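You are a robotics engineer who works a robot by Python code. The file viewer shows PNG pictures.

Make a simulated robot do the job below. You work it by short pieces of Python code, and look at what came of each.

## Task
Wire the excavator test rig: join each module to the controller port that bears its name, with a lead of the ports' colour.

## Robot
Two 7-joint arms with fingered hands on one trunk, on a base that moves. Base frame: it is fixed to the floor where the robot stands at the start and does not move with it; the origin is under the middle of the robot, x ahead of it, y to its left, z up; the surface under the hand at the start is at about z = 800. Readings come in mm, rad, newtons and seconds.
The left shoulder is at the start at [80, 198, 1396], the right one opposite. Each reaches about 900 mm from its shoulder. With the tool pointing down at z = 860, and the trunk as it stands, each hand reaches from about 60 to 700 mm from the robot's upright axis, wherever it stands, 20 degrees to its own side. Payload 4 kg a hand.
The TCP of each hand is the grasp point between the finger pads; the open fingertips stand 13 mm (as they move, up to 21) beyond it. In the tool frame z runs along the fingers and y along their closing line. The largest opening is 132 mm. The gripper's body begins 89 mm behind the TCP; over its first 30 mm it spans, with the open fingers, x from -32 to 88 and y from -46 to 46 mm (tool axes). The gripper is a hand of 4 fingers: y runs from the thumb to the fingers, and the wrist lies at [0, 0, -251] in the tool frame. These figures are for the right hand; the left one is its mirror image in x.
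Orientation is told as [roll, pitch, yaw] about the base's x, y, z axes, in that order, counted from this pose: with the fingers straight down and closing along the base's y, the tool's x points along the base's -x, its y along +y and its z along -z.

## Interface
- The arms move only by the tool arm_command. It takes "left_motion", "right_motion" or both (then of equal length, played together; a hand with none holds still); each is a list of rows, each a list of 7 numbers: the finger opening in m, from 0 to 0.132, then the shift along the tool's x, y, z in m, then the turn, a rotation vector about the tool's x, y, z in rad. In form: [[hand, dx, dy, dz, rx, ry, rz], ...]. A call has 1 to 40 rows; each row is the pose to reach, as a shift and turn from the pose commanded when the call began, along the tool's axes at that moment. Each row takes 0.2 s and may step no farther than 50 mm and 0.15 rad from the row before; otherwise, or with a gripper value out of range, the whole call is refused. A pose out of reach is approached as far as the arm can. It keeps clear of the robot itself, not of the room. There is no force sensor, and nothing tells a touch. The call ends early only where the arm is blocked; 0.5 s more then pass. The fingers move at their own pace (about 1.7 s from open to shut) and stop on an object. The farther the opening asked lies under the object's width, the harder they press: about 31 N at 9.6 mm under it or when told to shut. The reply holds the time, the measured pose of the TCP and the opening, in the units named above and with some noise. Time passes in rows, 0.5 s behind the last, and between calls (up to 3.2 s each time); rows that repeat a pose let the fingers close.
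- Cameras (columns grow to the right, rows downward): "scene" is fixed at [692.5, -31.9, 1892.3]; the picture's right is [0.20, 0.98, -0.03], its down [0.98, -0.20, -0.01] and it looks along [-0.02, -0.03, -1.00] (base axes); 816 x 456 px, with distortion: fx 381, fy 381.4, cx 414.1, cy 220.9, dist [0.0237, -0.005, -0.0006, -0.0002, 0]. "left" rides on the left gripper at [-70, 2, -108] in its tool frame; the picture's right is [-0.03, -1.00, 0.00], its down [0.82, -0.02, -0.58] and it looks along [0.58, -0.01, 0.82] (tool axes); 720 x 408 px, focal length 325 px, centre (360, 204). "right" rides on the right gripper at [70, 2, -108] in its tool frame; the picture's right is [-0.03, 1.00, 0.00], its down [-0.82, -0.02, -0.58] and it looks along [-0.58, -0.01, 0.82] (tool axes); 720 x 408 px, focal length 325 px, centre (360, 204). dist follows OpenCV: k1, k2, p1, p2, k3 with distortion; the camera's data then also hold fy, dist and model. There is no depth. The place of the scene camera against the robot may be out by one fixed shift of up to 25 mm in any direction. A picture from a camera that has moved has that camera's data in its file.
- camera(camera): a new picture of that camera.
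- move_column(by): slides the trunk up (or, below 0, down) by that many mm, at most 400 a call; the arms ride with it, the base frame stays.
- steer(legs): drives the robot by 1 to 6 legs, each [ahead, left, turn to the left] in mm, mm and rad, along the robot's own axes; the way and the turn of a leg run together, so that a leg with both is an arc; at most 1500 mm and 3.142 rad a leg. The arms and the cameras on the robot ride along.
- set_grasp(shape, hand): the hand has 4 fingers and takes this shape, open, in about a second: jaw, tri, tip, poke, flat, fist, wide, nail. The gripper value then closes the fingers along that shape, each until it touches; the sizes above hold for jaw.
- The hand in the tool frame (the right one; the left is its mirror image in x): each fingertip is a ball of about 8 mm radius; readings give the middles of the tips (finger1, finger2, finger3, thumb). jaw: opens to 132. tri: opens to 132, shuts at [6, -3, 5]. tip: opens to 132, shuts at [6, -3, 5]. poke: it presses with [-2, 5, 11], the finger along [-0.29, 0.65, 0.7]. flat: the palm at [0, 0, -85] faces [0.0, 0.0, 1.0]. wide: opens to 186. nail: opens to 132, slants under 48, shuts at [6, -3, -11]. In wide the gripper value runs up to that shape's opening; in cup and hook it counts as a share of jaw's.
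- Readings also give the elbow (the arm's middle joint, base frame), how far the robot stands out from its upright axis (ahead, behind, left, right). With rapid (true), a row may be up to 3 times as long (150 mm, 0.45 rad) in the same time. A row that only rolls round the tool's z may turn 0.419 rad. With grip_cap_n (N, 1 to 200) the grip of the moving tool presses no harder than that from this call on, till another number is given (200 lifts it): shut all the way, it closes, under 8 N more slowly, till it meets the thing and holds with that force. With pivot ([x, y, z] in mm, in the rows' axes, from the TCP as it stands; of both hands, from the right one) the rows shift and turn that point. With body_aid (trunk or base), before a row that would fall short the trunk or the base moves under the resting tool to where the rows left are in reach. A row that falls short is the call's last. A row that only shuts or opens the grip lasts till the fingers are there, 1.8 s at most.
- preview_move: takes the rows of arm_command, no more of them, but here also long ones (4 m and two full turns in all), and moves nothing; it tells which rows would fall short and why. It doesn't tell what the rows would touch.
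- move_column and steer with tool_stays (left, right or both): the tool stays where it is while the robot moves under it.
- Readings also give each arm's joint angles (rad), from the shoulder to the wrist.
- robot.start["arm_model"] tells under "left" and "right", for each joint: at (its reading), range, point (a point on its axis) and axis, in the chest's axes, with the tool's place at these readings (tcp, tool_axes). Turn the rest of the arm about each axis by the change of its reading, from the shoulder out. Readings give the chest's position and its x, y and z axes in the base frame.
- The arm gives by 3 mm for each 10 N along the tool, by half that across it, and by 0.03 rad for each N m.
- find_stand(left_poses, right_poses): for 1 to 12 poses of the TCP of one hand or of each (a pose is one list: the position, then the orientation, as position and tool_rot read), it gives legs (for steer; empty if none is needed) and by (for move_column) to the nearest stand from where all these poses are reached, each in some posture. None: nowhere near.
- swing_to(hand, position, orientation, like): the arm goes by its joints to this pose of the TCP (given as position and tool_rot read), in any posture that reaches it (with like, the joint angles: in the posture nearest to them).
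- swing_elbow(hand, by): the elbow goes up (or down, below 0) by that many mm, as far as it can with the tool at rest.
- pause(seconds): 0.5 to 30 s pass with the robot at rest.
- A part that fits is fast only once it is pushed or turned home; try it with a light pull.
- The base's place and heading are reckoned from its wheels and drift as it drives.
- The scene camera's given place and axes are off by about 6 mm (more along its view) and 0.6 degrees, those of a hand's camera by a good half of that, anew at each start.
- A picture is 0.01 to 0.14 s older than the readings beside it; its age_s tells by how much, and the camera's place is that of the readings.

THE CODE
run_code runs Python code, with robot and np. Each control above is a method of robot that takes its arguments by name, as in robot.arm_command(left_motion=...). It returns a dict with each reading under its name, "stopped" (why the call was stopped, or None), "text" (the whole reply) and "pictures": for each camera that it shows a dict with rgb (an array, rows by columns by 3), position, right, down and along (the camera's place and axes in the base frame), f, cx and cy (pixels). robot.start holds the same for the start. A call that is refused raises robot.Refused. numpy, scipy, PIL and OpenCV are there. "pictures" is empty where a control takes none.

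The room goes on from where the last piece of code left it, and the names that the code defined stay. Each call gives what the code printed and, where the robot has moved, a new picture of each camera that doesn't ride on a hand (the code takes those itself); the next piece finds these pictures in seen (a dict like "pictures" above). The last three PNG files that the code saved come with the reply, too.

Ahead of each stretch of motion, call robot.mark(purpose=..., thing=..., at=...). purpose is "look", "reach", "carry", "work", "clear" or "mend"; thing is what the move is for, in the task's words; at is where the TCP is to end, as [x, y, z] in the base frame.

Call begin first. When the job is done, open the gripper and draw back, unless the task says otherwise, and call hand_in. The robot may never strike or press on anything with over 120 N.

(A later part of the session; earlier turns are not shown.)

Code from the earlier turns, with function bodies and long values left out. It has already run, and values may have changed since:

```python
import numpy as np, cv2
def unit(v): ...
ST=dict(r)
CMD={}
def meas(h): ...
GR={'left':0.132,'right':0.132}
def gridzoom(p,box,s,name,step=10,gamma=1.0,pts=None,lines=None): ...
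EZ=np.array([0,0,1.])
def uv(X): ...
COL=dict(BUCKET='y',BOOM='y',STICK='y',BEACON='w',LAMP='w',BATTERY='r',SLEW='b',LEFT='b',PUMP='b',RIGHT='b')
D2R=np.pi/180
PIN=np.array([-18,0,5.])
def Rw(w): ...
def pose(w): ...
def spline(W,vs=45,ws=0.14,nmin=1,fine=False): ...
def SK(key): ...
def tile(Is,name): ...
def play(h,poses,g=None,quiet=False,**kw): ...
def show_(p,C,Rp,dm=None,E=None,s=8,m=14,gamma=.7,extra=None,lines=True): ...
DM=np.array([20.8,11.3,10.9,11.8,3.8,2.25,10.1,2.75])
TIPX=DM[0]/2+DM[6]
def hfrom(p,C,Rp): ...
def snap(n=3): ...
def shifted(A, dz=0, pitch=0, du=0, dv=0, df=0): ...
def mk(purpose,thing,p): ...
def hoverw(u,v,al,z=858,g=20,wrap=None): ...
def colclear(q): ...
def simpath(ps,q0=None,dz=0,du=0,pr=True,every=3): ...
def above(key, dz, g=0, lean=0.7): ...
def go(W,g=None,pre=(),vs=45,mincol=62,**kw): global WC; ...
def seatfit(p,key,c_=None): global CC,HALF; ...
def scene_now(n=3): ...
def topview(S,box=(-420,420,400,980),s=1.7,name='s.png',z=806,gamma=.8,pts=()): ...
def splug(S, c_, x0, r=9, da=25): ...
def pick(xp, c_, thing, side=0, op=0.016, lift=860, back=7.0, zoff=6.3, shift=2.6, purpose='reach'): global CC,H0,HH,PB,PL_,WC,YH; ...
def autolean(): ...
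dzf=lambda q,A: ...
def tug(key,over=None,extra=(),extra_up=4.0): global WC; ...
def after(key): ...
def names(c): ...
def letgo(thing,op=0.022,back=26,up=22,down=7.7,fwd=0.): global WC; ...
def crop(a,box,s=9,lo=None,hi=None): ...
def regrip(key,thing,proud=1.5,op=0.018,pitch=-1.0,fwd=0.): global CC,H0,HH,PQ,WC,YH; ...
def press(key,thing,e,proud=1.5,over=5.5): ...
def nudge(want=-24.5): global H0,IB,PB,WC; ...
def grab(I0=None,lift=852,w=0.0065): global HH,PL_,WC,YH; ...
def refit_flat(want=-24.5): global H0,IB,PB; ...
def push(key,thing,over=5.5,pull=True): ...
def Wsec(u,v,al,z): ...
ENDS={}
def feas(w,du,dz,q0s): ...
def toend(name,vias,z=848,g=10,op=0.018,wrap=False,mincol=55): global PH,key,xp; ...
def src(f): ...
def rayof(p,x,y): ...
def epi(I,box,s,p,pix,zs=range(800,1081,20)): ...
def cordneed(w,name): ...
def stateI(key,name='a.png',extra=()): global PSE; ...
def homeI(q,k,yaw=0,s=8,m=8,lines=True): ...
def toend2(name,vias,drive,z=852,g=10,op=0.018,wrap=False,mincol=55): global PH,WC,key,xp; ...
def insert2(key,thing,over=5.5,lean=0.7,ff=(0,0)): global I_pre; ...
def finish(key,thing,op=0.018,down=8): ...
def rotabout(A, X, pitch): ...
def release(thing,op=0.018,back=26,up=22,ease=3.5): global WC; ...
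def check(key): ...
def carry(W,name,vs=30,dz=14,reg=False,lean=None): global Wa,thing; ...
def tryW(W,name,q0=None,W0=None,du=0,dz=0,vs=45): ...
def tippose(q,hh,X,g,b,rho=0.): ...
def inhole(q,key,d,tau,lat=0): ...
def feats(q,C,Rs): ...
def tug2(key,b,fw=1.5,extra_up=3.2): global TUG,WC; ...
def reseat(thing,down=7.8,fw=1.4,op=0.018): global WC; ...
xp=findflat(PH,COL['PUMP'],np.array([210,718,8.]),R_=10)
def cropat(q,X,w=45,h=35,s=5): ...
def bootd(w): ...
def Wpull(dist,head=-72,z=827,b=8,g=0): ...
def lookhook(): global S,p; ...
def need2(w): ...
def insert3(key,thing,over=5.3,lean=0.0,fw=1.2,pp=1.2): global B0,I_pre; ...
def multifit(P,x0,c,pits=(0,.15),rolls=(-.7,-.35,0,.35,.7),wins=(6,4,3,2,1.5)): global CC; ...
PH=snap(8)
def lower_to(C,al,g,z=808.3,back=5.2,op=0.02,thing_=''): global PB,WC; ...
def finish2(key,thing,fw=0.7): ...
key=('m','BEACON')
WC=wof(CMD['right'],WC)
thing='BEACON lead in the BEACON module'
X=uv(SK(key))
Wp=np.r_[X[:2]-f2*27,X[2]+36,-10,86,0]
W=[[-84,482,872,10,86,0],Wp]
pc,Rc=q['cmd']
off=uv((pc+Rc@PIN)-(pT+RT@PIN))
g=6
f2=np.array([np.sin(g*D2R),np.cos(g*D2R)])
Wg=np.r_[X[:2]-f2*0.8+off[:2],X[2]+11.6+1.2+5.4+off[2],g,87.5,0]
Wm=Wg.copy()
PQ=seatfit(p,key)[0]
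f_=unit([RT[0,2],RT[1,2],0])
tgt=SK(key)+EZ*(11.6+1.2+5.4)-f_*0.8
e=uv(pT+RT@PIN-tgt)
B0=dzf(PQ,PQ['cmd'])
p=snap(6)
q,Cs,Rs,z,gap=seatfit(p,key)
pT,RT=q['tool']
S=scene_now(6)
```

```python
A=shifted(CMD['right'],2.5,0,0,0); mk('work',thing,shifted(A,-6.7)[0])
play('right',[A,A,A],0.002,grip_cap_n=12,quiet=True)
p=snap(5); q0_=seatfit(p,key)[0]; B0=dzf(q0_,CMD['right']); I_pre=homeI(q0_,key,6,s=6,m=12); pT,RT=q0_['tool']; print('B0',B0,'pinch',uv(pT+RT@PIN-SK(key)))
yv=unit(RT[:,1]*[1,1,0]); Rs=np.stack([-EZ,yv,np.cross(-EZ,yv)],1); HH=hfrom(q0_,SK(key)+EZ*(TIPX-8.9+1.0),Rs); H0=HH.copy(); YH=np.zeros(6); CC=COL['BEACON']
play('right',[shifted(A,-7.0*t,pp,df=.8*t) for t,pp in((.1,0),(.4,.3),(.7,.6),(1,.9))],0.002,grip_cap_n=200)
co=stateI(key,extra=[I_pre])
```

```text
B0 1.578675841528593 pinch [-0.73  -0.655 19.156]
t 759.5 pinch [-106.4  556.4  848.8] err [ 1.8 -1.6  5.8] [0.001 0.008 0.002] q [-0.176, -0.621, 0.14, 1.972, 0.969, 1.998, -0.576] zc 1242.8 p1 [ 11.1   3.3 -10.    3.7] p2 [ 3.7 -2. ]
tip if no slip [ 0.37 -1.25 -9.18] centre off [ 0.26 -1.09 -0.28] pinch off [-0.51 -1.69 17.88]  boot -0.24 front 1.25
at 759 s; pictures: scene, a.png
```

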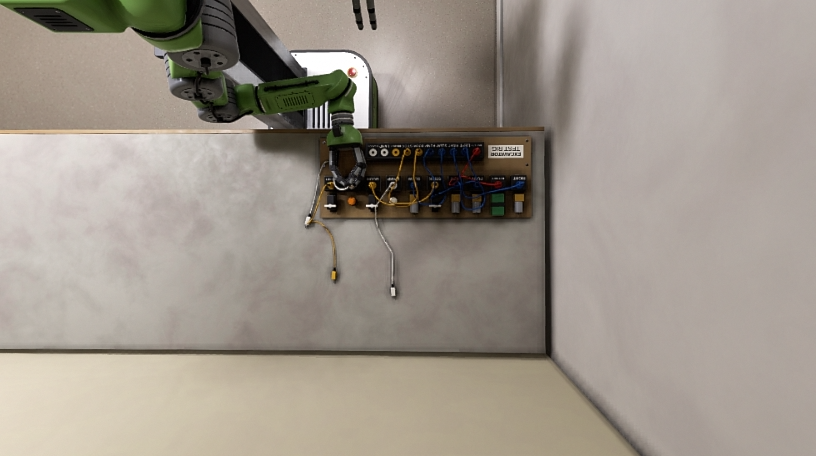

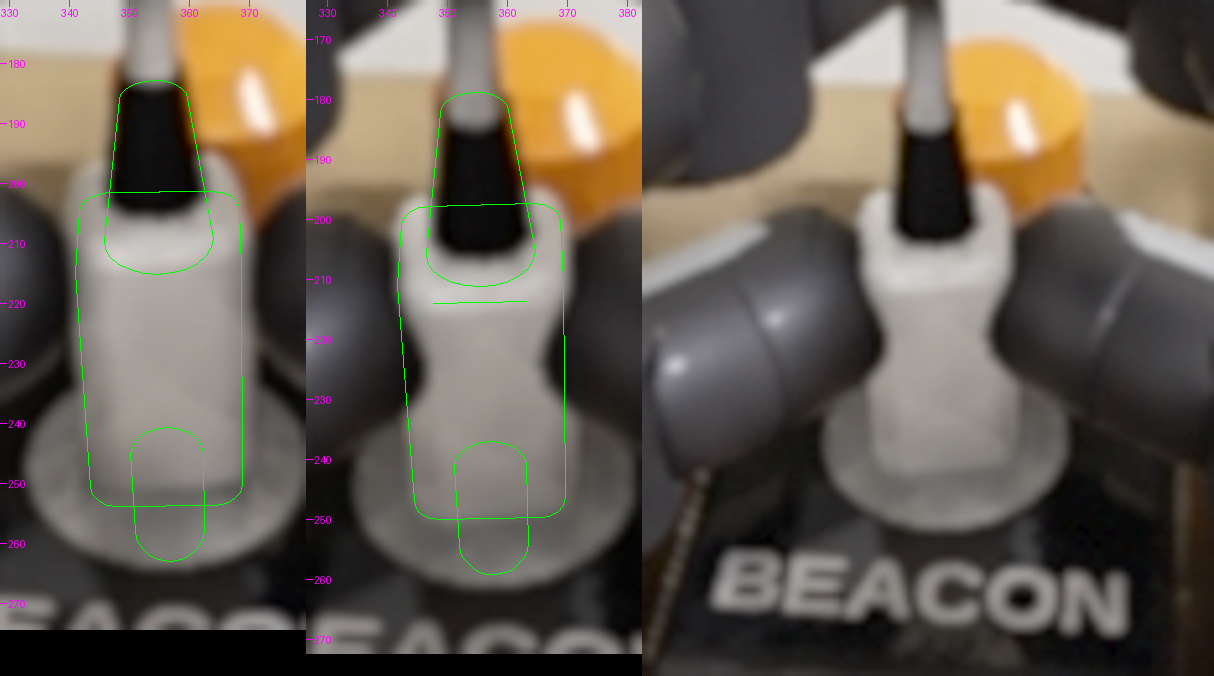

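```python
g1,rise=tug2(key,B0,fw=0.8)
print(B0,g1,rise)
```

```text
t 760.5 pinch [-107.1  556.8  851. ] err [ 1.2 -0.1 -0.9] [ 0.001 -0.002 -0.001] q [-0.178, -0.632, 0.148, 1.99, 0.976, 2.002, -0.593] zc 1241.8 p1 [ 11.6   4.6 -11.    5.2] p2 [ 5.1 -3.3]
push gave 5.7, pull gives -2.0, hand rose 1.2
1.578675841528593 -1.9750754631251084 1.224924536874937
at 760 s; pictures: scene, a.png
```

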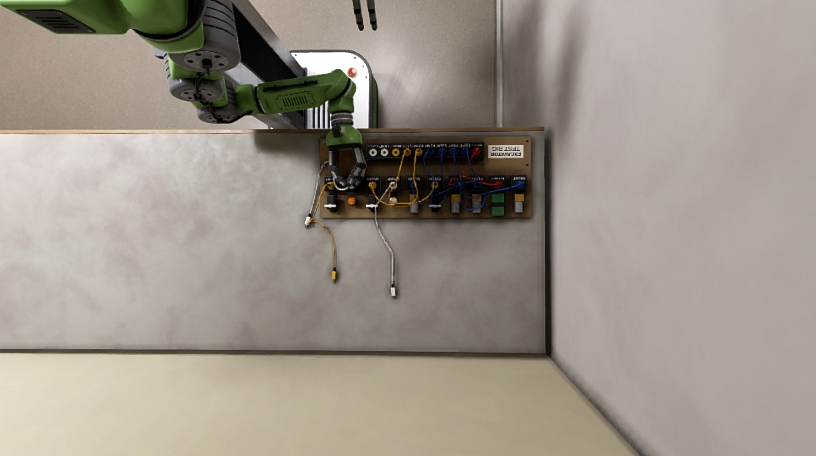

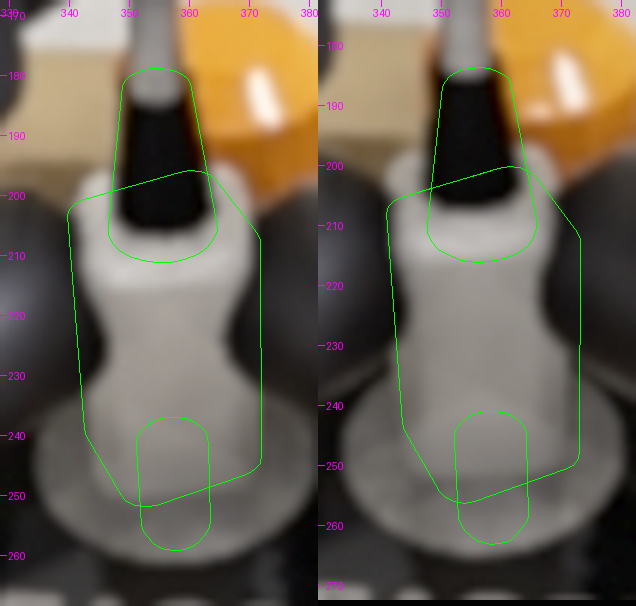

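```python
reseat(thing,fw=0.8)
p=snap(6); q=seatfit(p,key)[0]; I=after(key); S=scene_now(6)
tile([homeI(q,key,6,s=7,m=10),homeI(q,key,6,s=7,m=10,lines=False),gridzoom(p,(0,0,720,408),1.4,None,step=0,gamma=.7)],'a.png'); topview(S,(-320,300,400,900),2.2,'s.png')
ENDS['BUCKET']=splug(S,COL['BUCKET'],np.array([-162,810,-10.]),8,15); print(ENDS['BUCKET'],WC)
for n in ('LAMP','BEACON'): print(n,ENDS[n])
```

```text
t 763.0 pinch [-109.1  530.5  870.4] err [ 1.9 -0.9  1.1] [ 0.003 -0.     0.   ] q [-0.339, -0.661, 0.199, 2.044, 0.846, 2.251, -0.799] zc 1242.8 p1 [ 17.    4.5 -16.6   5.5] p2 [ 18.1 -17.6]
free plug: boot -0.05 front 1.90
[-164.   812.    -7.5] [-111.011  531.408  869.292    6.      85.1     -0.   ]
LAMP [ 22.  856.    5.5]
BEACON [-235.  656.  -25.]
at 763 s; pictures: scene, a.png, s.png
```

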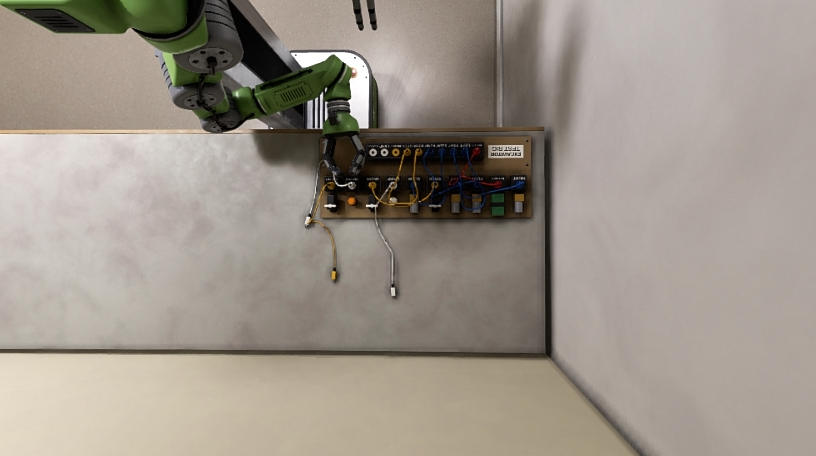

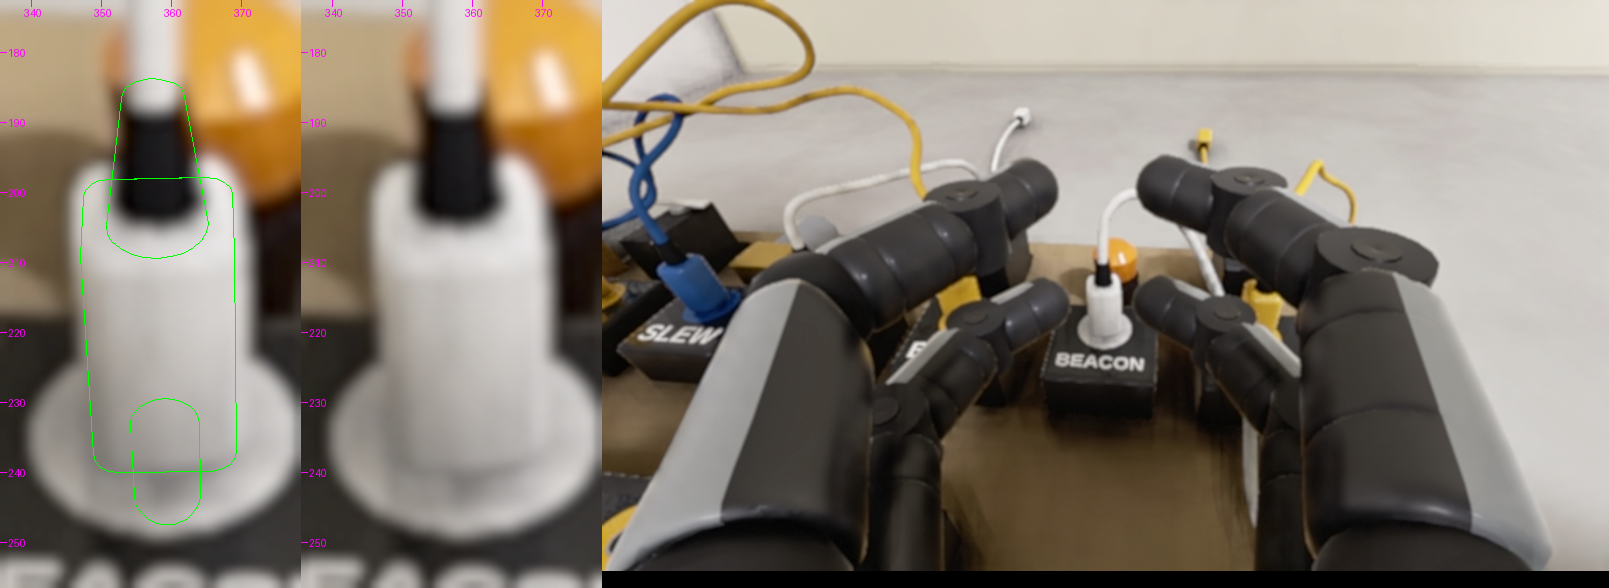

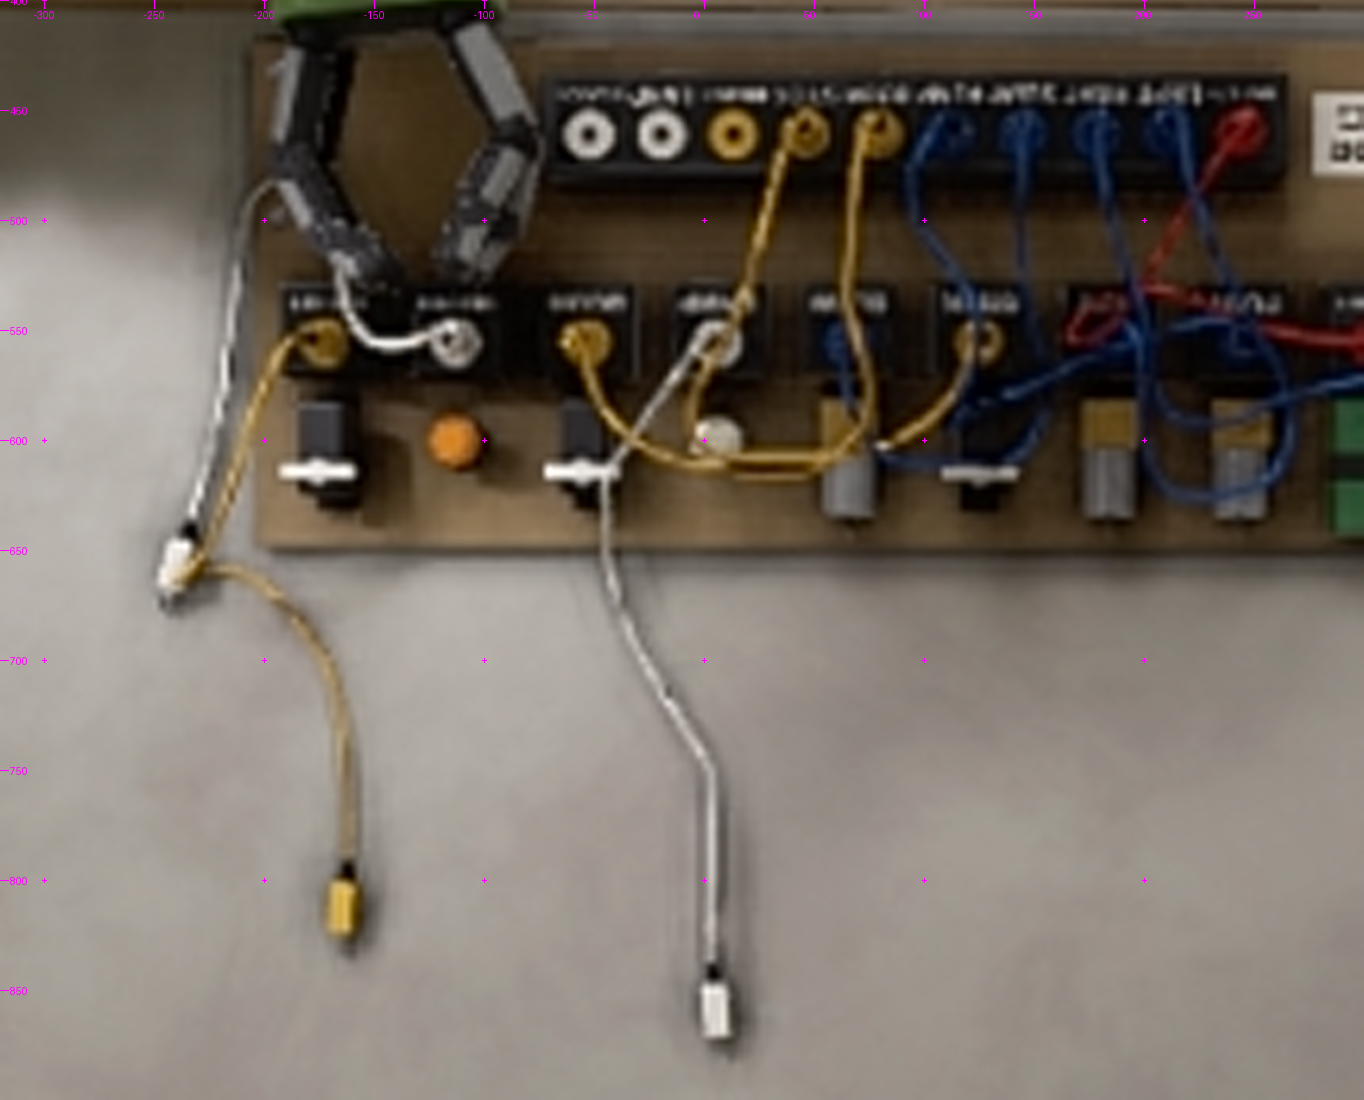

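```python
Wh=hoverw(*ENDS['BUCKET'],z=850,g=10,wrap=False); print(Wh)
vias=[[-112,540,930,6,80,0],[-120,610,975,6,56,.28],[-142,725,925,8,20,.75]]
path=[list(v_[:5])+[Wh[5]*v_[5]] for v_ in vias]+[Wh]
print(tryW(path,'BUCKET'))
```

```text
[-163.086  805.06   850.      10.       0.    -197.5  ]
(np.int64(0), 28, 926, 28, array([1.29, 0.23, 0.63, 1.2 , 1.87, 2.84, 0.7 ]), 289)
at 763 s; pictures: none, as the robot has not moved
```

```python
print(colclear(np.array(ST['right_joint angles'])))
res=[]
for g1 in (6,0,-6):
  for g2 in (0,-10,-20):
    for gh in (10,0):
      for b2 in (56,66):
        Wh=hoverw(*ENDS['BUCKET'],z=850,g=gh,wrap=False)
        vias=[[-110,545,930,g1,82,0],[-112,630,975,g2,b2,.28],[-135,745,925,(g2+gh)/2,24,.72]]
        path=[list(v_[:5])+[Wh[5]*v_[5]] for v_ in vias]+[Wh]
        r=tryW(path,'BUCKET'); res.append((g1,g2,gh,b2,r)); print(g1,g2,gh,b2,r[:5])
```

```text
91.43347789728533
6 0 10 56 (np.int64(0), 38, 924, 28, array([1.29, 0.23, 0.62, 1.2 , 1.86, 2.84, 0.7 ]))
6 0 10 66 (np.int64(0), 34, 920, 28, array([1.29, 0.23, 0.62, 1.2 , 1.86, 2.84, 0.7 ]))
6 0 0 56 (np.int64(0), 38, 925, 28, array([1.29, 0.23, 0.62, 1.2 , 1.86, 2.84, 0.7 ]))
6 0 0 66 (np.int64(0), 35, 920, 28, array([1.29, 0.23, 0.62, 1.2 , 1.86, 2.84, 0.7 ]))
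6 -10 10 56 (np.int64(0), 50, 924, 28, array([1.29, 0.23, 0.62, 1.2 , 1.86, 2.84, 0.7 ]))
6 -10 10 66 (np.int64(0), 51, 918, 28, array([1.29, 0.23, 0.62, 1.2 , 1.86, 2.84, 0.7 ]))
6 -10 0 56 (np.int64(0), 50, 925, 27, array([1.29, 0.23, 0.62, 1.2 , 1.86, 2.84, 0.7 ]))
6 -10 0 66 (np.int64(0), 51, 919, 27, array([1.29, 0.23, 0.62, 1.2 , 1.86, 2.84, 0.7 ]))
6 -20 10 56 (np.int64(0), 56, 925, 27, array([1.29, 0.23, 0.62, 1.2 , 1.86, 2.84, 0.7 ]))
6 -20 10 66 (np.int64(0), 57, 919, 27, array([1.29, 0.23, 0.62, 1.2 , 1.86, 2.84, 0.7 ]))
6 -20 0 56 (np.int64(0), 56, 925, 27, array([1.29, 0.23, 0.62, 1.2 , 1.86, 2.84, 0.7 ]))
6 -20 0 66 (np.int64(0), 57, 920, 27, array([1.29, 0.23, 0.62, 1.2 , 1.86, 2.84, 0.7 ]))
0 0 10 56 (np.int64(0), 49, 923, 28, array([1.29, 0.23, 0.62, 1.2 , 1.86, 2.84, 0.7 ]))
0 0 10 66 (np.int64(0), 41, 919, 28, array([1.29, 0.23, 0.62, 1.2 , 1.86, 2.84, 0.7 ]))
0 0 0 56 (np.int64(0), 49, 924, 27, array([1.29, 0.23, 0.62, 1.2 , 1.86, 2.84, 0.7 ]))
0 0 0 66 (np.int64(0), 42, 920, 28, array([1.29, 0.23, 0.62, 1.2 , 1.86, 2.84, 0.7 ]))
0 -10 10 56 (np.int64(0), 62, 922, 27, array([1.29, 0.23, 0.62, 1.2 , 1.86, 2.84, 0.7 ]))
0 -10 10 66 (np.int64(0), 63, 917, 27, array([1.29, 0.23, 0.62, 1.2 , 1.86, 2.84, 0.7 ]))
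0 -10 0 56 (np.int64(0), 62, 923, 27, array([1.29, 0.23, 0.62, 1.2 , 1.86, 2.84, 0.7 ]))
0 -10 0 66 (np.int64(0), 63, 918, 27, array([1.29, 0.23, 0.62, 1.2 , 1.86, 2.84, 0.7 ]))
0 -20 10 56 (np.int64(0), 68, 923, 27, array([1.29, 0.23, 0.62, 1.2 , 1.86, 2.84, 0.7 ]))
0 -20 10 66 (np.int64(0), 69, 918, 27, array([1.29, 0.23, 0.62, 1.2 , 1.86, 2.84, 0.7 ]))
0 -20 0 56 (np.int64(0), 68, 924, 27, array([1.29, 0.23, 0.62, 1.2 , 1.86, 2.84, 0.7 ]))
0 -20 0 66 (np.int64(0), 69, 919, 27, array([1.29, 0.23, 0.62, 1.2 , 1.86, 2.84, 0.7 ]))
-6 0 10 56 (np.int64(0), 56, 921, 28, array([1.29, 0.23, 0.62, 1.2 , 1.86, 2.84, 0.7 ]))
-6 0 10 66 (np.int64(0), 49, 918, 28, array([1.29, 0.23, 0.62, 1.2 , 1.86, 2.84, 0.7 ]))
-6 0 0 56 (np.int64(0), 54, 922, 27, array([1.29, 0.23, 0.62, 1.2 , 1.86, 2.84, 0.7 ]))
-6 0 0 66 (np.int64(0), 47, 919, 28, array([1.29, 0.23, 0.62, 1.2 , 1.86, 2.84, 0.7 ]))
-6 -10 10 56 (np.int64(0), 66, 921, 27, array([1.29, 0.23, 0.62, 1.2 , 1.86, 2.84, 0.7 ]))
-6 -10 10 66 (np.int64(0), 66, 917, 27, array([1.29, 0.23, 0.62, 1.2 , 1.86, 2.84, 0.7 ]))
-6 -10 0 56 (np.int64(0), 66, 922, 27, array([1.29, 0.23, 0.62, 1.2 , 1.86, 2.84, 0.7 ]))
-6 -10 0 66 (np.int64(0), 66, 918, 27, array([1.29, 0.23, 0.62, 1.2 , 1.86, 2.84, 0.7 ]))
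-6 -20 10 56 (np.int64(0), 73, 923, 27, array([1.29, 0.23, 0.62, 1.2 , 1.86, 2.84, 0.7 ]))
-6 -20 10 66 (np.int64(0), 74, 918, 27, array([1.29, 0.23, 0.62, 1.2 , 1.86, 2.84, 0.7 ]))
-6 -20 0 56 (np.int64(0), 73, 923, 26, array([1.29, 0.23, 0.62, 1.2 , 1.86, 2.84, 0.7 ]))
-6 -20 0 66 (np.int64(0), 74, 918, 27, array([1.29, 0.23, 0.62, 1.2 , 1.86, 2.84, 0.7 ]))
at 763 s; pictures: none, as the robot has not moved
```

```python
toend('BUCKET',[[-110,545,930,0,82,0],[-112,630,975,-10,60,.28],[-135,745,925,-5,24,.72]],z=850,g=0)
print(xp)
```

```text
t 769.0 pinch [-163.   806.4  849.9] err [ 0.1  1.3 -0.1] [-0.002  0.001 -0.003] q [1.293, 0.232, 0.616, 1.216, 1.833, 2.878, 0.661] zc 1244.2 p1 [ 17.    4.5 -16.6   5.5] p2 [ 16.8 -17.6]
plug [-162.9  813.7   -4.2] edges [103, 28, 21, 12, 6] res 0.57 OK
[-162.929  813.692   -4.22 ]
at 769 s; pictures: scene, a.png
```

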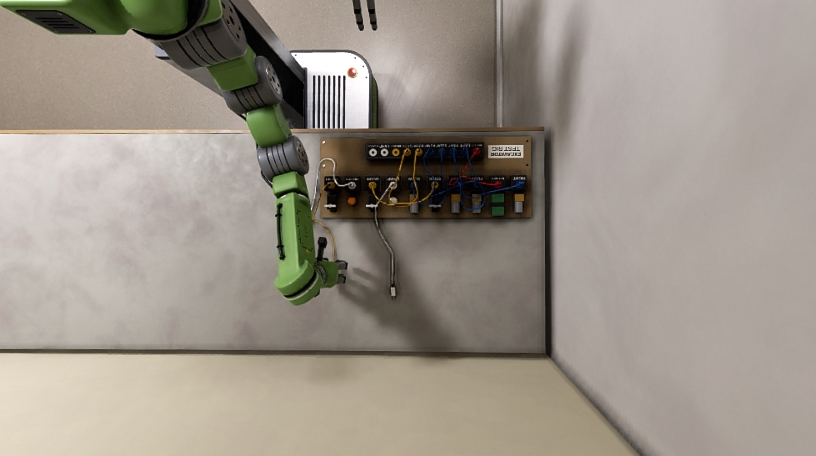

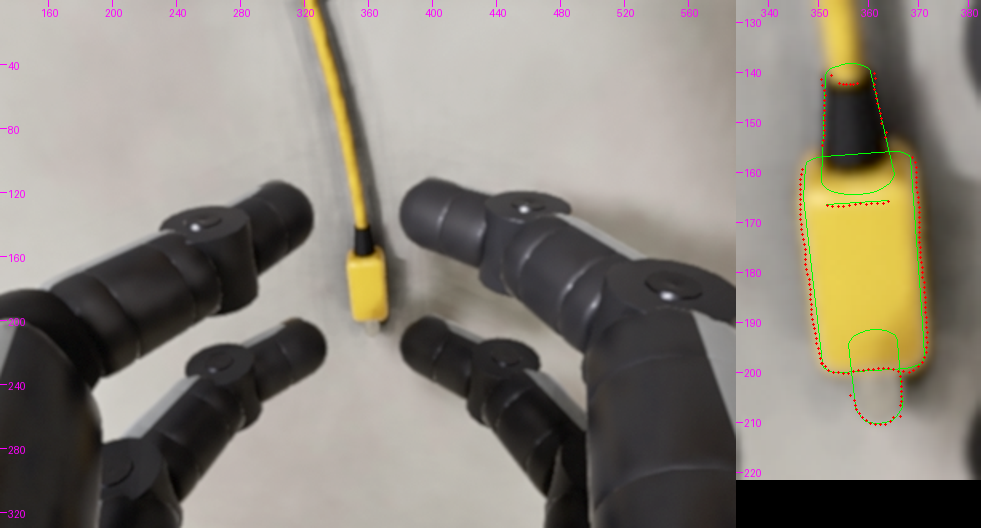

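```python
b=multifit(PH,xp,COL['BUCKET']); print(DM)
tile([show_(PH,b[0][2],b[0][3],None,b[0][4],s=8,m=12),show_(PH,b[0][2],b[0][3],None,None,s=8,m=12,lines=False)],'a.png')
```

```text
-0.24 [-162.9  813.2   -4.3] [3.2 2.5] [-0.2  0.5] [-162.9  813.2  807. ] 103 in tool [-24.8   0.9  47.9]
-0.24 [-162.9  813.2   -4.3] [3.2 2.5] [-0.2  0.5] [-162.9  813.2  807. ] 103 in tool [-24.8   0.9  47.9]
-0.24 [-162.9  813.2   -4.3] [3.1 2.4] [-0.2  0.5] [-162.9  813.2  807. ] 103 in tool [-24.8   0.9  47.9]
-0.24 [-162.9  813.2   -4.3] [3.1 2.5] [-0.1  0.5] [-162.9  813.2  807.1] 103 in tool [-24.8   0.9  47.8]
[20.8  11.3  10.9  11.8   3.8   2.25 10.1   2.75]
at 769 s; pictures: a.png
```

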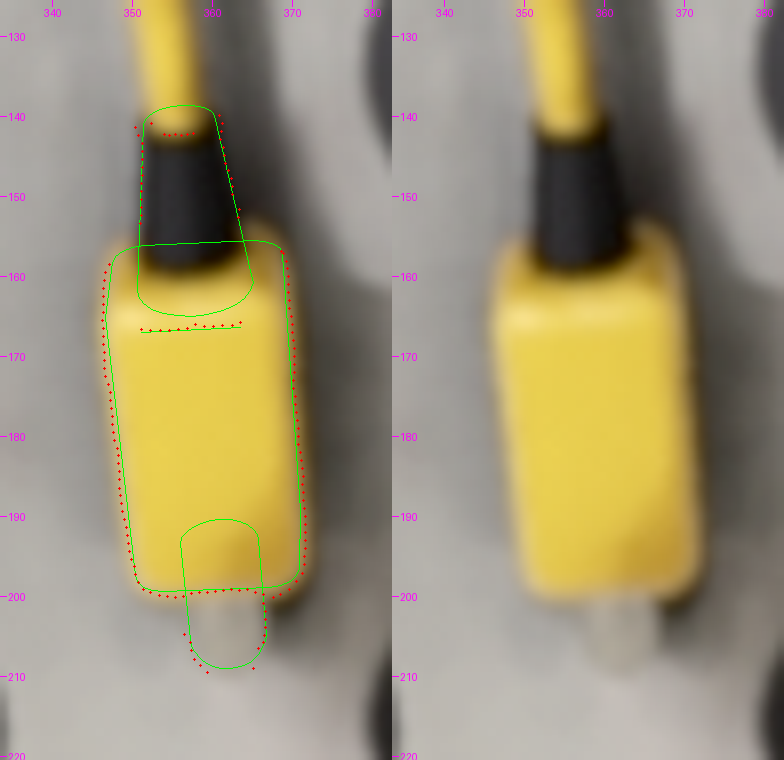

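```python
thing='free end of the BUCKET lead'
pick(xp,COL['BUCKET'],thing,side=0,back=5.2,zoff=6.8,lift=850)
print(WC,GR, HH)
```

```text
t 770.7 pinch [-161.8  807.9  808.3] err [ 0.7 -0.6  0.5] [-0.    -0.002 -0.001] q [1.292, 0.304, 0.363, 1.33, 2.032, 2.655, 0.808] zc 1244.2 p1 [ 12.3   3.  -10.9   2.9] p2 [ 3.6 -8.4]
on table [-161.9  812.3   -5.1] H0 [-23.1   0.2   7.7] 0.9 zfit 6.9
t 772.9 pinch [-161.2  806.   852. ] err [ 1.4 -2.5  2. ] [ 0.    -0.001  0.001] q [1.292, 0.237, 0.609, 1.218, 1.833, 2.875, 0.611] zc 1244.2 p1 [ 11.1   3.8 -10.9   3.7] p2 [ 5.3 -7.8]
in hand [-0.75 -0.23 -0.39] [ 0.  -0.1 -1.1] [58, 32, 25, 3, 2]
[-162.547  808.506  850.       0.       0.    -184.22 ] {'left': 0.132, 'right': 0.002} [-23.813   0.073   7.299  -0.     -0.003  -0.004]
at 773 s; pictures: scene, a.png
```

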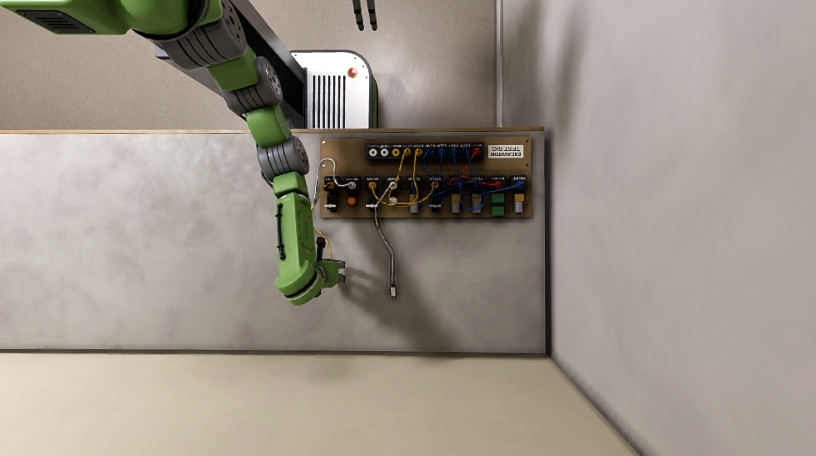

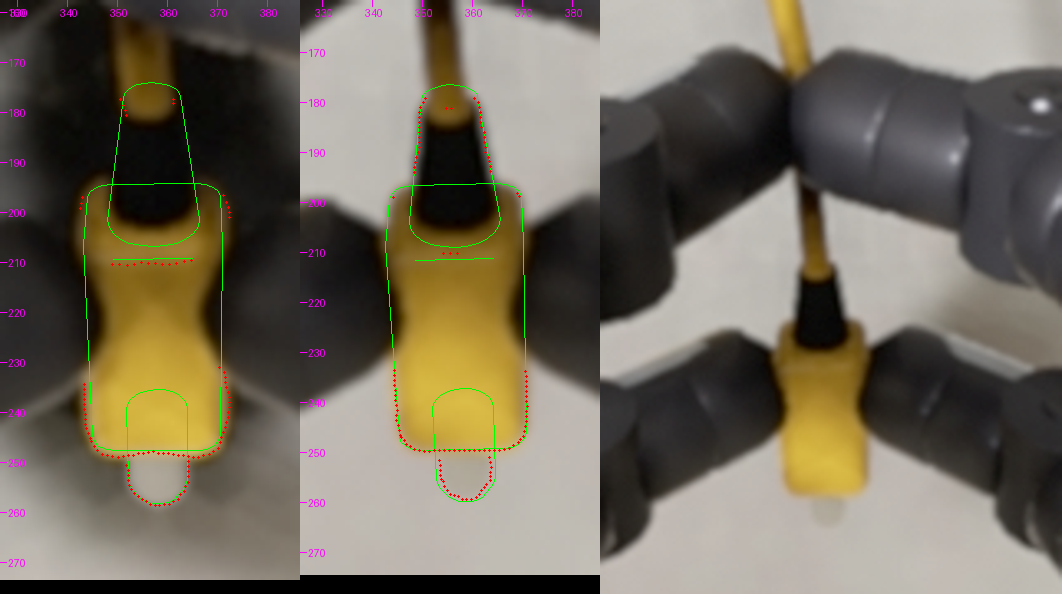

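```python
Wa=above(key,14,g=30,lean=autolean()); print(Wa,key)
tail=[[Wa[0]+2,Wa[1]+3,955,30,Wa[4]-1,0],[Wa[0],Wa[1],905,30,Wa[4],0],Wa]
for W in ([[-170,775,935,-5,12,-170],[-160,700,1035,-10,45,-135],[-95,590,1050,-8,76,-70],[-5,505,1005,14,85,-15]],
          [[-170,775,935,-5,12,-170],[-150,705,1035,-10,45,-135],[-70,600,1050,-8,76,-75],[5,515,1010,10,85,-22]],
          [[-170,775,935,-5,12,-170],[-150,705,1035,-15,45,-130],[-70,600,1050,-12,76,-75],[5,515,1010,10,85,-22]]):
    print(tryW(W+tail,'BUCKET',vs=30),[cordneed(w,'BUCKET')[0] for w in W+tail])
```

```text
[ 15.022 464.235 873.025  30.     90.148   0.   ] ('c', 'BUCKET')
(np.int64(0), 14, 974, 32, array([-0.47, -0.95,  0.98,  1.37,  0.98,  1.83, -0.4 ]), 323) [254, 242, 262, 314, 323, 301, 293]
(np.int64(0), 22, 974, 32, array([-0.47, -0.95,  0.97,  1.38,  0.98,  1.83, -0.4 ]), 323) [254, 245, 262, 314, 323, 301, 293]
(np.int64(0), 21, 984, 32, array([-0.47, -0.98,  1.03,  1.33,  0.98,  1.83, -0.38]), 323) [254, 246, 261, 314, 323, 301, 293]
at 773 s; pictures: none, as the robot has not moved
```

```python
W=[[-170,775,935,-5,12,-170],[-150,705,1035,-15,45,-130],[-70,600,1050,-12,76,-75],[5,515,1010,10,85,-22]]
ps=spline([WC]+[np.array(w,float) for w in W+tail],vs=30,ws=.146); simpath(ps,every=2)
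```

```text
0 [1.29 0.15 0.75 1.18 1.86 2.84 0.62] dq 0.14 col 149 elb [-241.  505. 1003.] wr [-163.  777. 1121.] 
2 [ 1.26 -0.11  1.12  1.2   1.8   2.84  0.51] dq 0.15 col 130 elb [-247.  468. 1018.] wr [-168.  722. 1171.] 
4 [ 1.17 -0.34  1.27  1.43  1.73  2.76  0.43] dq 0.13 col 110 elb [-250.  424. 1015.] wr [-157.  645. 1207.] 
6 [ 1.   -0.48  1.3   1.64  1.63  2.6   0.4 ] dq 0.10 col 90 elb [-253.  390. 1006.] wr [-135.  577. 1219.] 
8 [ 0.82 -0.59  1.26  1.8   1.54  2.43  0.37] dq 0.09 col 68 elb [-264.  359.  995.] wr [-115.  522. 1209.] 
10 [ 0.63 -0.69  1.2   1.89  1.44  2.28  0.36] dq 0.10 col 45 elb [-285.  334.  986.] wr [ -99.  473. 1186.] 
12 [ 0.42 -0.78  1.18  1.9   1.28  2.2   0.32] dq 0.10 col 25 elb [-306.  324.  984.] wr [ -78.  429. 1161.] 
14 [ 0.24 -0.83  1.2   1.82  1.09  2.2   0.21] dq 0.09 col 24 elb [-317.  324.  987.] wr [ -56.  389. 1136.] 
16 [ 0.09 -0.85  1.26  1.7   0.92  2.25  0.01] dq 0.11 col 40 elb [-316.  329.  993.] wr [ -36.  355. 1117.] 
18 [-0.02 -0.86  1.3   1.6   0.84  2.27 -0.2 ] dq 0.10 col 53 elb [-313.  332.  998.] wr [ -25.  327. 1103.] 
20 [-0.11 -0.89  1.32  1.54  0.85  2.22 -0.37] dq 0.08 col 65 elb [-317.  334. 1001.] wr [ -24.  303. 1087.] 
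22 [-0.19 -0.93  1.32  1.52  0.9   2.14 -0.49] dq 0.06 col 76 elb [-327.  338. 1002.] wr [ -32.  282. 1068.] 
24 [-0.29 -1.    1.3   1.51  0.94  2.04 -0.59] dq 0.05 col 87 elb [-344.  347. 1004.] wr [ -51.  262. 1044.] 
26 [-0.38 -1.1   1.27  1.55  1.    1.9  -0.62] dq 0.07 col 97 elb [-371.  363. 1009.] wr [ -85.  251. 1017.] 
28 [-0.46 -1.11  1.16  1.52  1.01  1.81 -0.56] dq 0.06 col 104 elb [-385.  378. 1003.] wr [-111.  244.  965.] 
30 [-0.47 -1.    1.05  1.36  0.98  1.83 -0.42] dq 0.08 col 105 elb [-377.  375.  988.] wr [-113.  242.  903.] 
31 [-0.47 -0.98  1.03  1.33  0.98  1.83 -0.38] dq 0.04 col 105 elb [-374.  374.  984.] wr [-113.  242.  890.]
at 773 s; pictures: none, as the robot has not moved
```

```python
import time
def search(W0_,tail,name,sig,n=60,seed=0,zmin=None,need=323,vs=30):
    r_=np.random.default_rng(seed); best=None; W0_=np.array(W0_,float); cur=W0_.copy(); t0=time.time()
    def cost(W):
        r=tryW(list(W)+tail,name,vs=vs); nd=max(cordneed(w,name)[0] for w in W)
        return 30*r[0]+max(66-r[1],0)+.5*max(nd-need,0)+.4*r[3]+.02*np.abs((W-W0_)/np.maximum(sig,1e-6)).sum(),r
    cb,rb=cost(cur)
    for i in range(n):
        W=cur+r_.normal(size=cur.shape)*sig*(r_.random(cur.shape)<.45)
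        if zmin is not None: W[:,2]=np.maximum(W[:,2],zmin)
        c_,r=cost(W)
        if c_<cb: cb,rb,cur=c_,r,W
        if time.time()-t0>100: break
    print(i,cb,rb); print(cur.round()); return cur.round()
for W in ([[-165,775,935,-5,12,-170],[-115,715,1030,-15,45,-135],[-20,630,1050,-12,76,-80],[25,530,1012,10,85,-25]],
          [[-165,775,935,-5,12,-170],[-115,715,1030,-20,45,-130],[-20,630,1050,-20,76,-80],[25,530,1012,5,85,-25]],
          [[-165,775,935,-5,12,-170],[-115,715,1030,-20,55,-110],[-20,630,1050,-20,82,-50],[25,530,1012,5,87,-10]],
          [[-165,775,935,-5,12,-170],[-115,715,1030,-20,55,-150],[-20,630,1050,-20,82,-110],[25,530,1012,5,87,-45]]):
    print(tryW(W+tail,'BUCKET',vs=30),[cordneed(w,'BUCKET')[0] for w in W+tail])
```

```text
(np.int64(0), 49, 983, 32, array([-0.47, -0.97,  1.02,  1.34,  0.98,  1.83, -0.39]), 324) [254, 248, 282, 324, 323, 301, 293]
(np.int64(0), 53, 986, 32, array([-0.47, -0.99,  1.04,  1.32,  0.98,  1.83, -0.38]), 324) [254, 248, 280, 324, 323, 301, 293]
(np.int64(0), 48, 986, 32, array([-0.47, -0.99,  1.05,  1.31,  0.98,  1.83, -0.38]), 340) [254, 259, 310, 340, 323, 301, 293]
(np.int64(0), 73, 960, 34, array([-0.47, -0.91,  0.89,  1.43,  0.98,  1.83, -0.43]), 323) [254, 245, 261, 302, 323, 301, 293]
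at 773 s; pictures: none, as the robot has not moved
```

```python
W=[[-165,775,935,-5,12,-170],[-115,715,1030,-20,55,-150],[-20,630,1052,-20,82,-110],[25,530,1020,5,87,-45]]
print(tryW(W+tail,'BUCKET',vs=30))
thing='BUCKET lead to the controller port BUCKET'; mk('carry',thing,pose(Wa)[0])
go(W[:2],0.002,vs=28,mincol=55,grip_cap_n=12)
S=scene_now(5); topview(S,(-320,300,400,900),2.0,'s.png'); p=snap(3); tile([gridzoom(p,(0,0,720,408),1.6,None,step=0,gamma=.7)],'a.png')
```

```text
(np.int64(0), 73, 961, 34, array([-0.47, -0.91,  0.89,  1.43,  0.98,  1.83, -0.43]), 323)
t 775.6 pinch [-113.   714.  1031.1] err [ 2.  -1.   1.1] [ 0.008 -0.001  0.001] q [0.616, -0.353, 0.942, 1.805, 1.307, 2.339, 0.925] zc 1242.5 p1 [ 11.1   3.8 -10.9   3.7] p2 [ 5.3 -7.8]
at 776 s; pictures: scene, s.png, a.png
```

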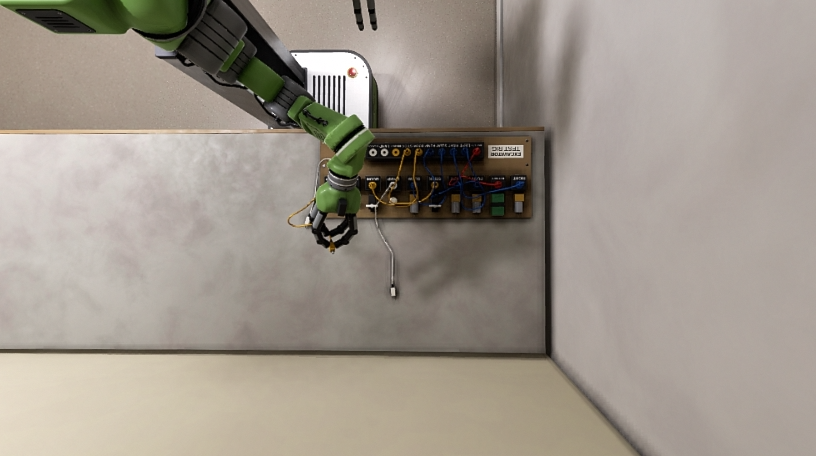

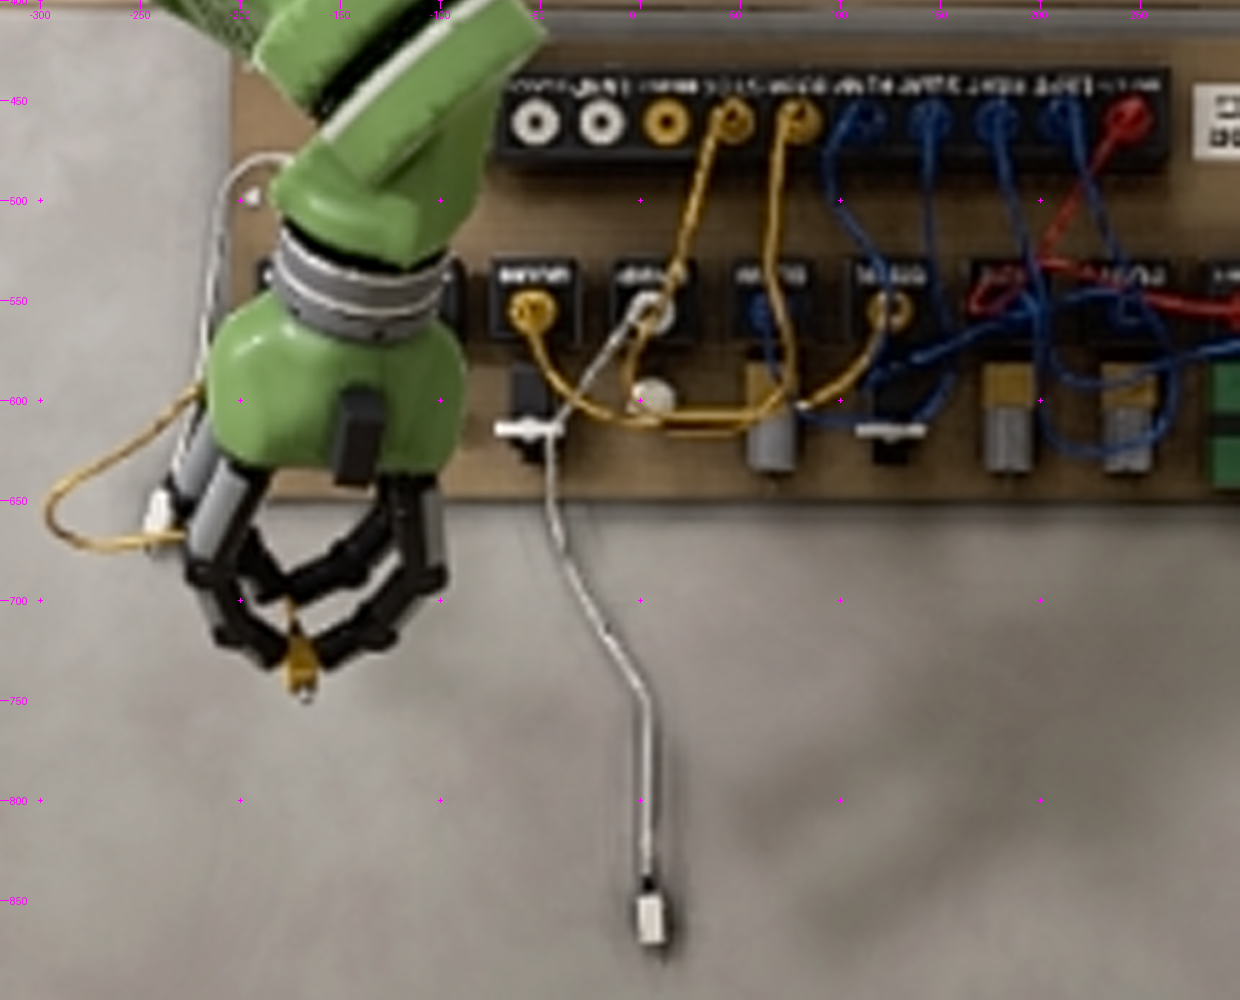

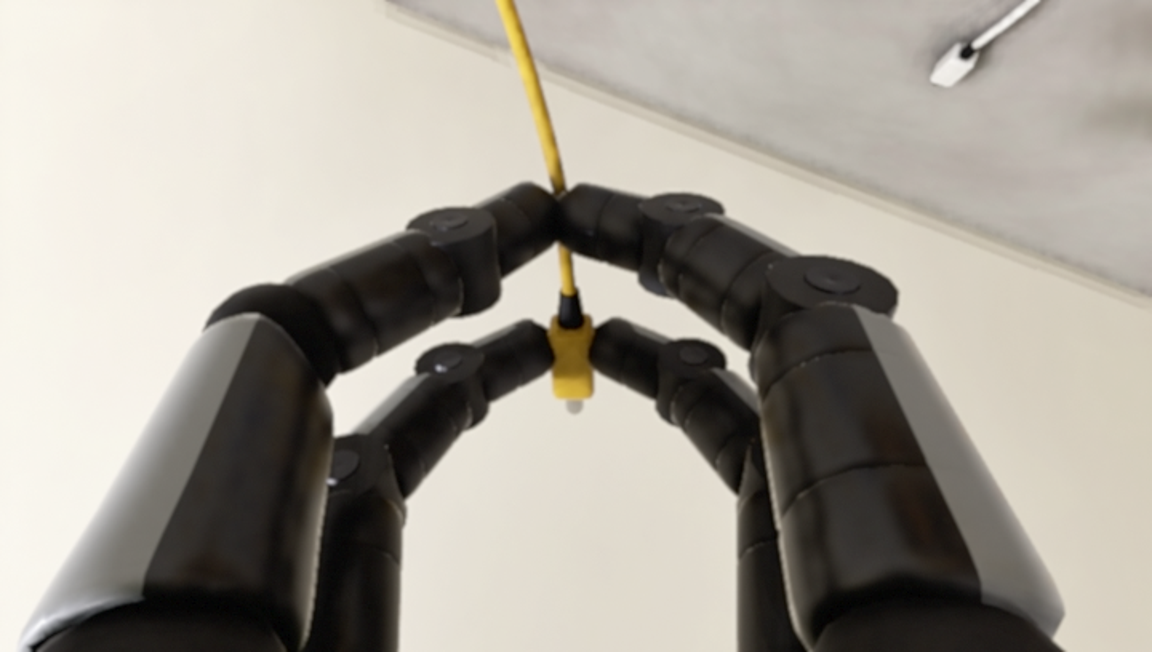

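```python
e=carry(W[2:],'BUCKET'); S=scene_now(4); topview(S,(-320,300,380,800),2.0,'s.png')
```

```text
0 73 959 [262, 308, 323, 301, 293] [ 15.022 464.235 873.025  30.     90.148   0.   ]
t 781.0 pinch [ 17.  462.5 874.8] err [ 1.9 -1.8  1.8] [-0.004  0.002 -0.001] q [-0.478, -0.86, 0.805, 1.525, 0.977, 1.845, -0.482] zc 1237.6 p1 [ 11.1   3.8 -10.9   3.7] p2 [ 5.  -7.8]
pnp d [-0.27  0.63  0.33] rot [ 0.     0.004 -0.   ] {'mBEACON': (36, np.float64(-0.05)), 'mLAMP': (15, np.float64(-0.0)), 'mSLEW': (22, np.float64(-0.03)), 'mBATTERY': (18, np.float64(-0.08)), 'cLAMP': (48, np.float64(-0.07)), 'cBUCKET': (48, np.float64(-0.07)), 'cSTICK': (25, np.float64(0.02)), 'cPUMP': (19, np.float64(0.03)), 'cLEFT': (14, np.float64(0.01)), 'cBATTERY': (18, np.float64(0.01))} med 0.07
refit [-0.72 -0.3  -0.49] [-0.   1.3 -1.1] tip moves [ 0.1  -0.07  0.53]
tip-socket [ 1.65 -1.2  16.1 ] axis [-0.2  0. ]
at 781 s; pictures: scene, a.png, s.png
```

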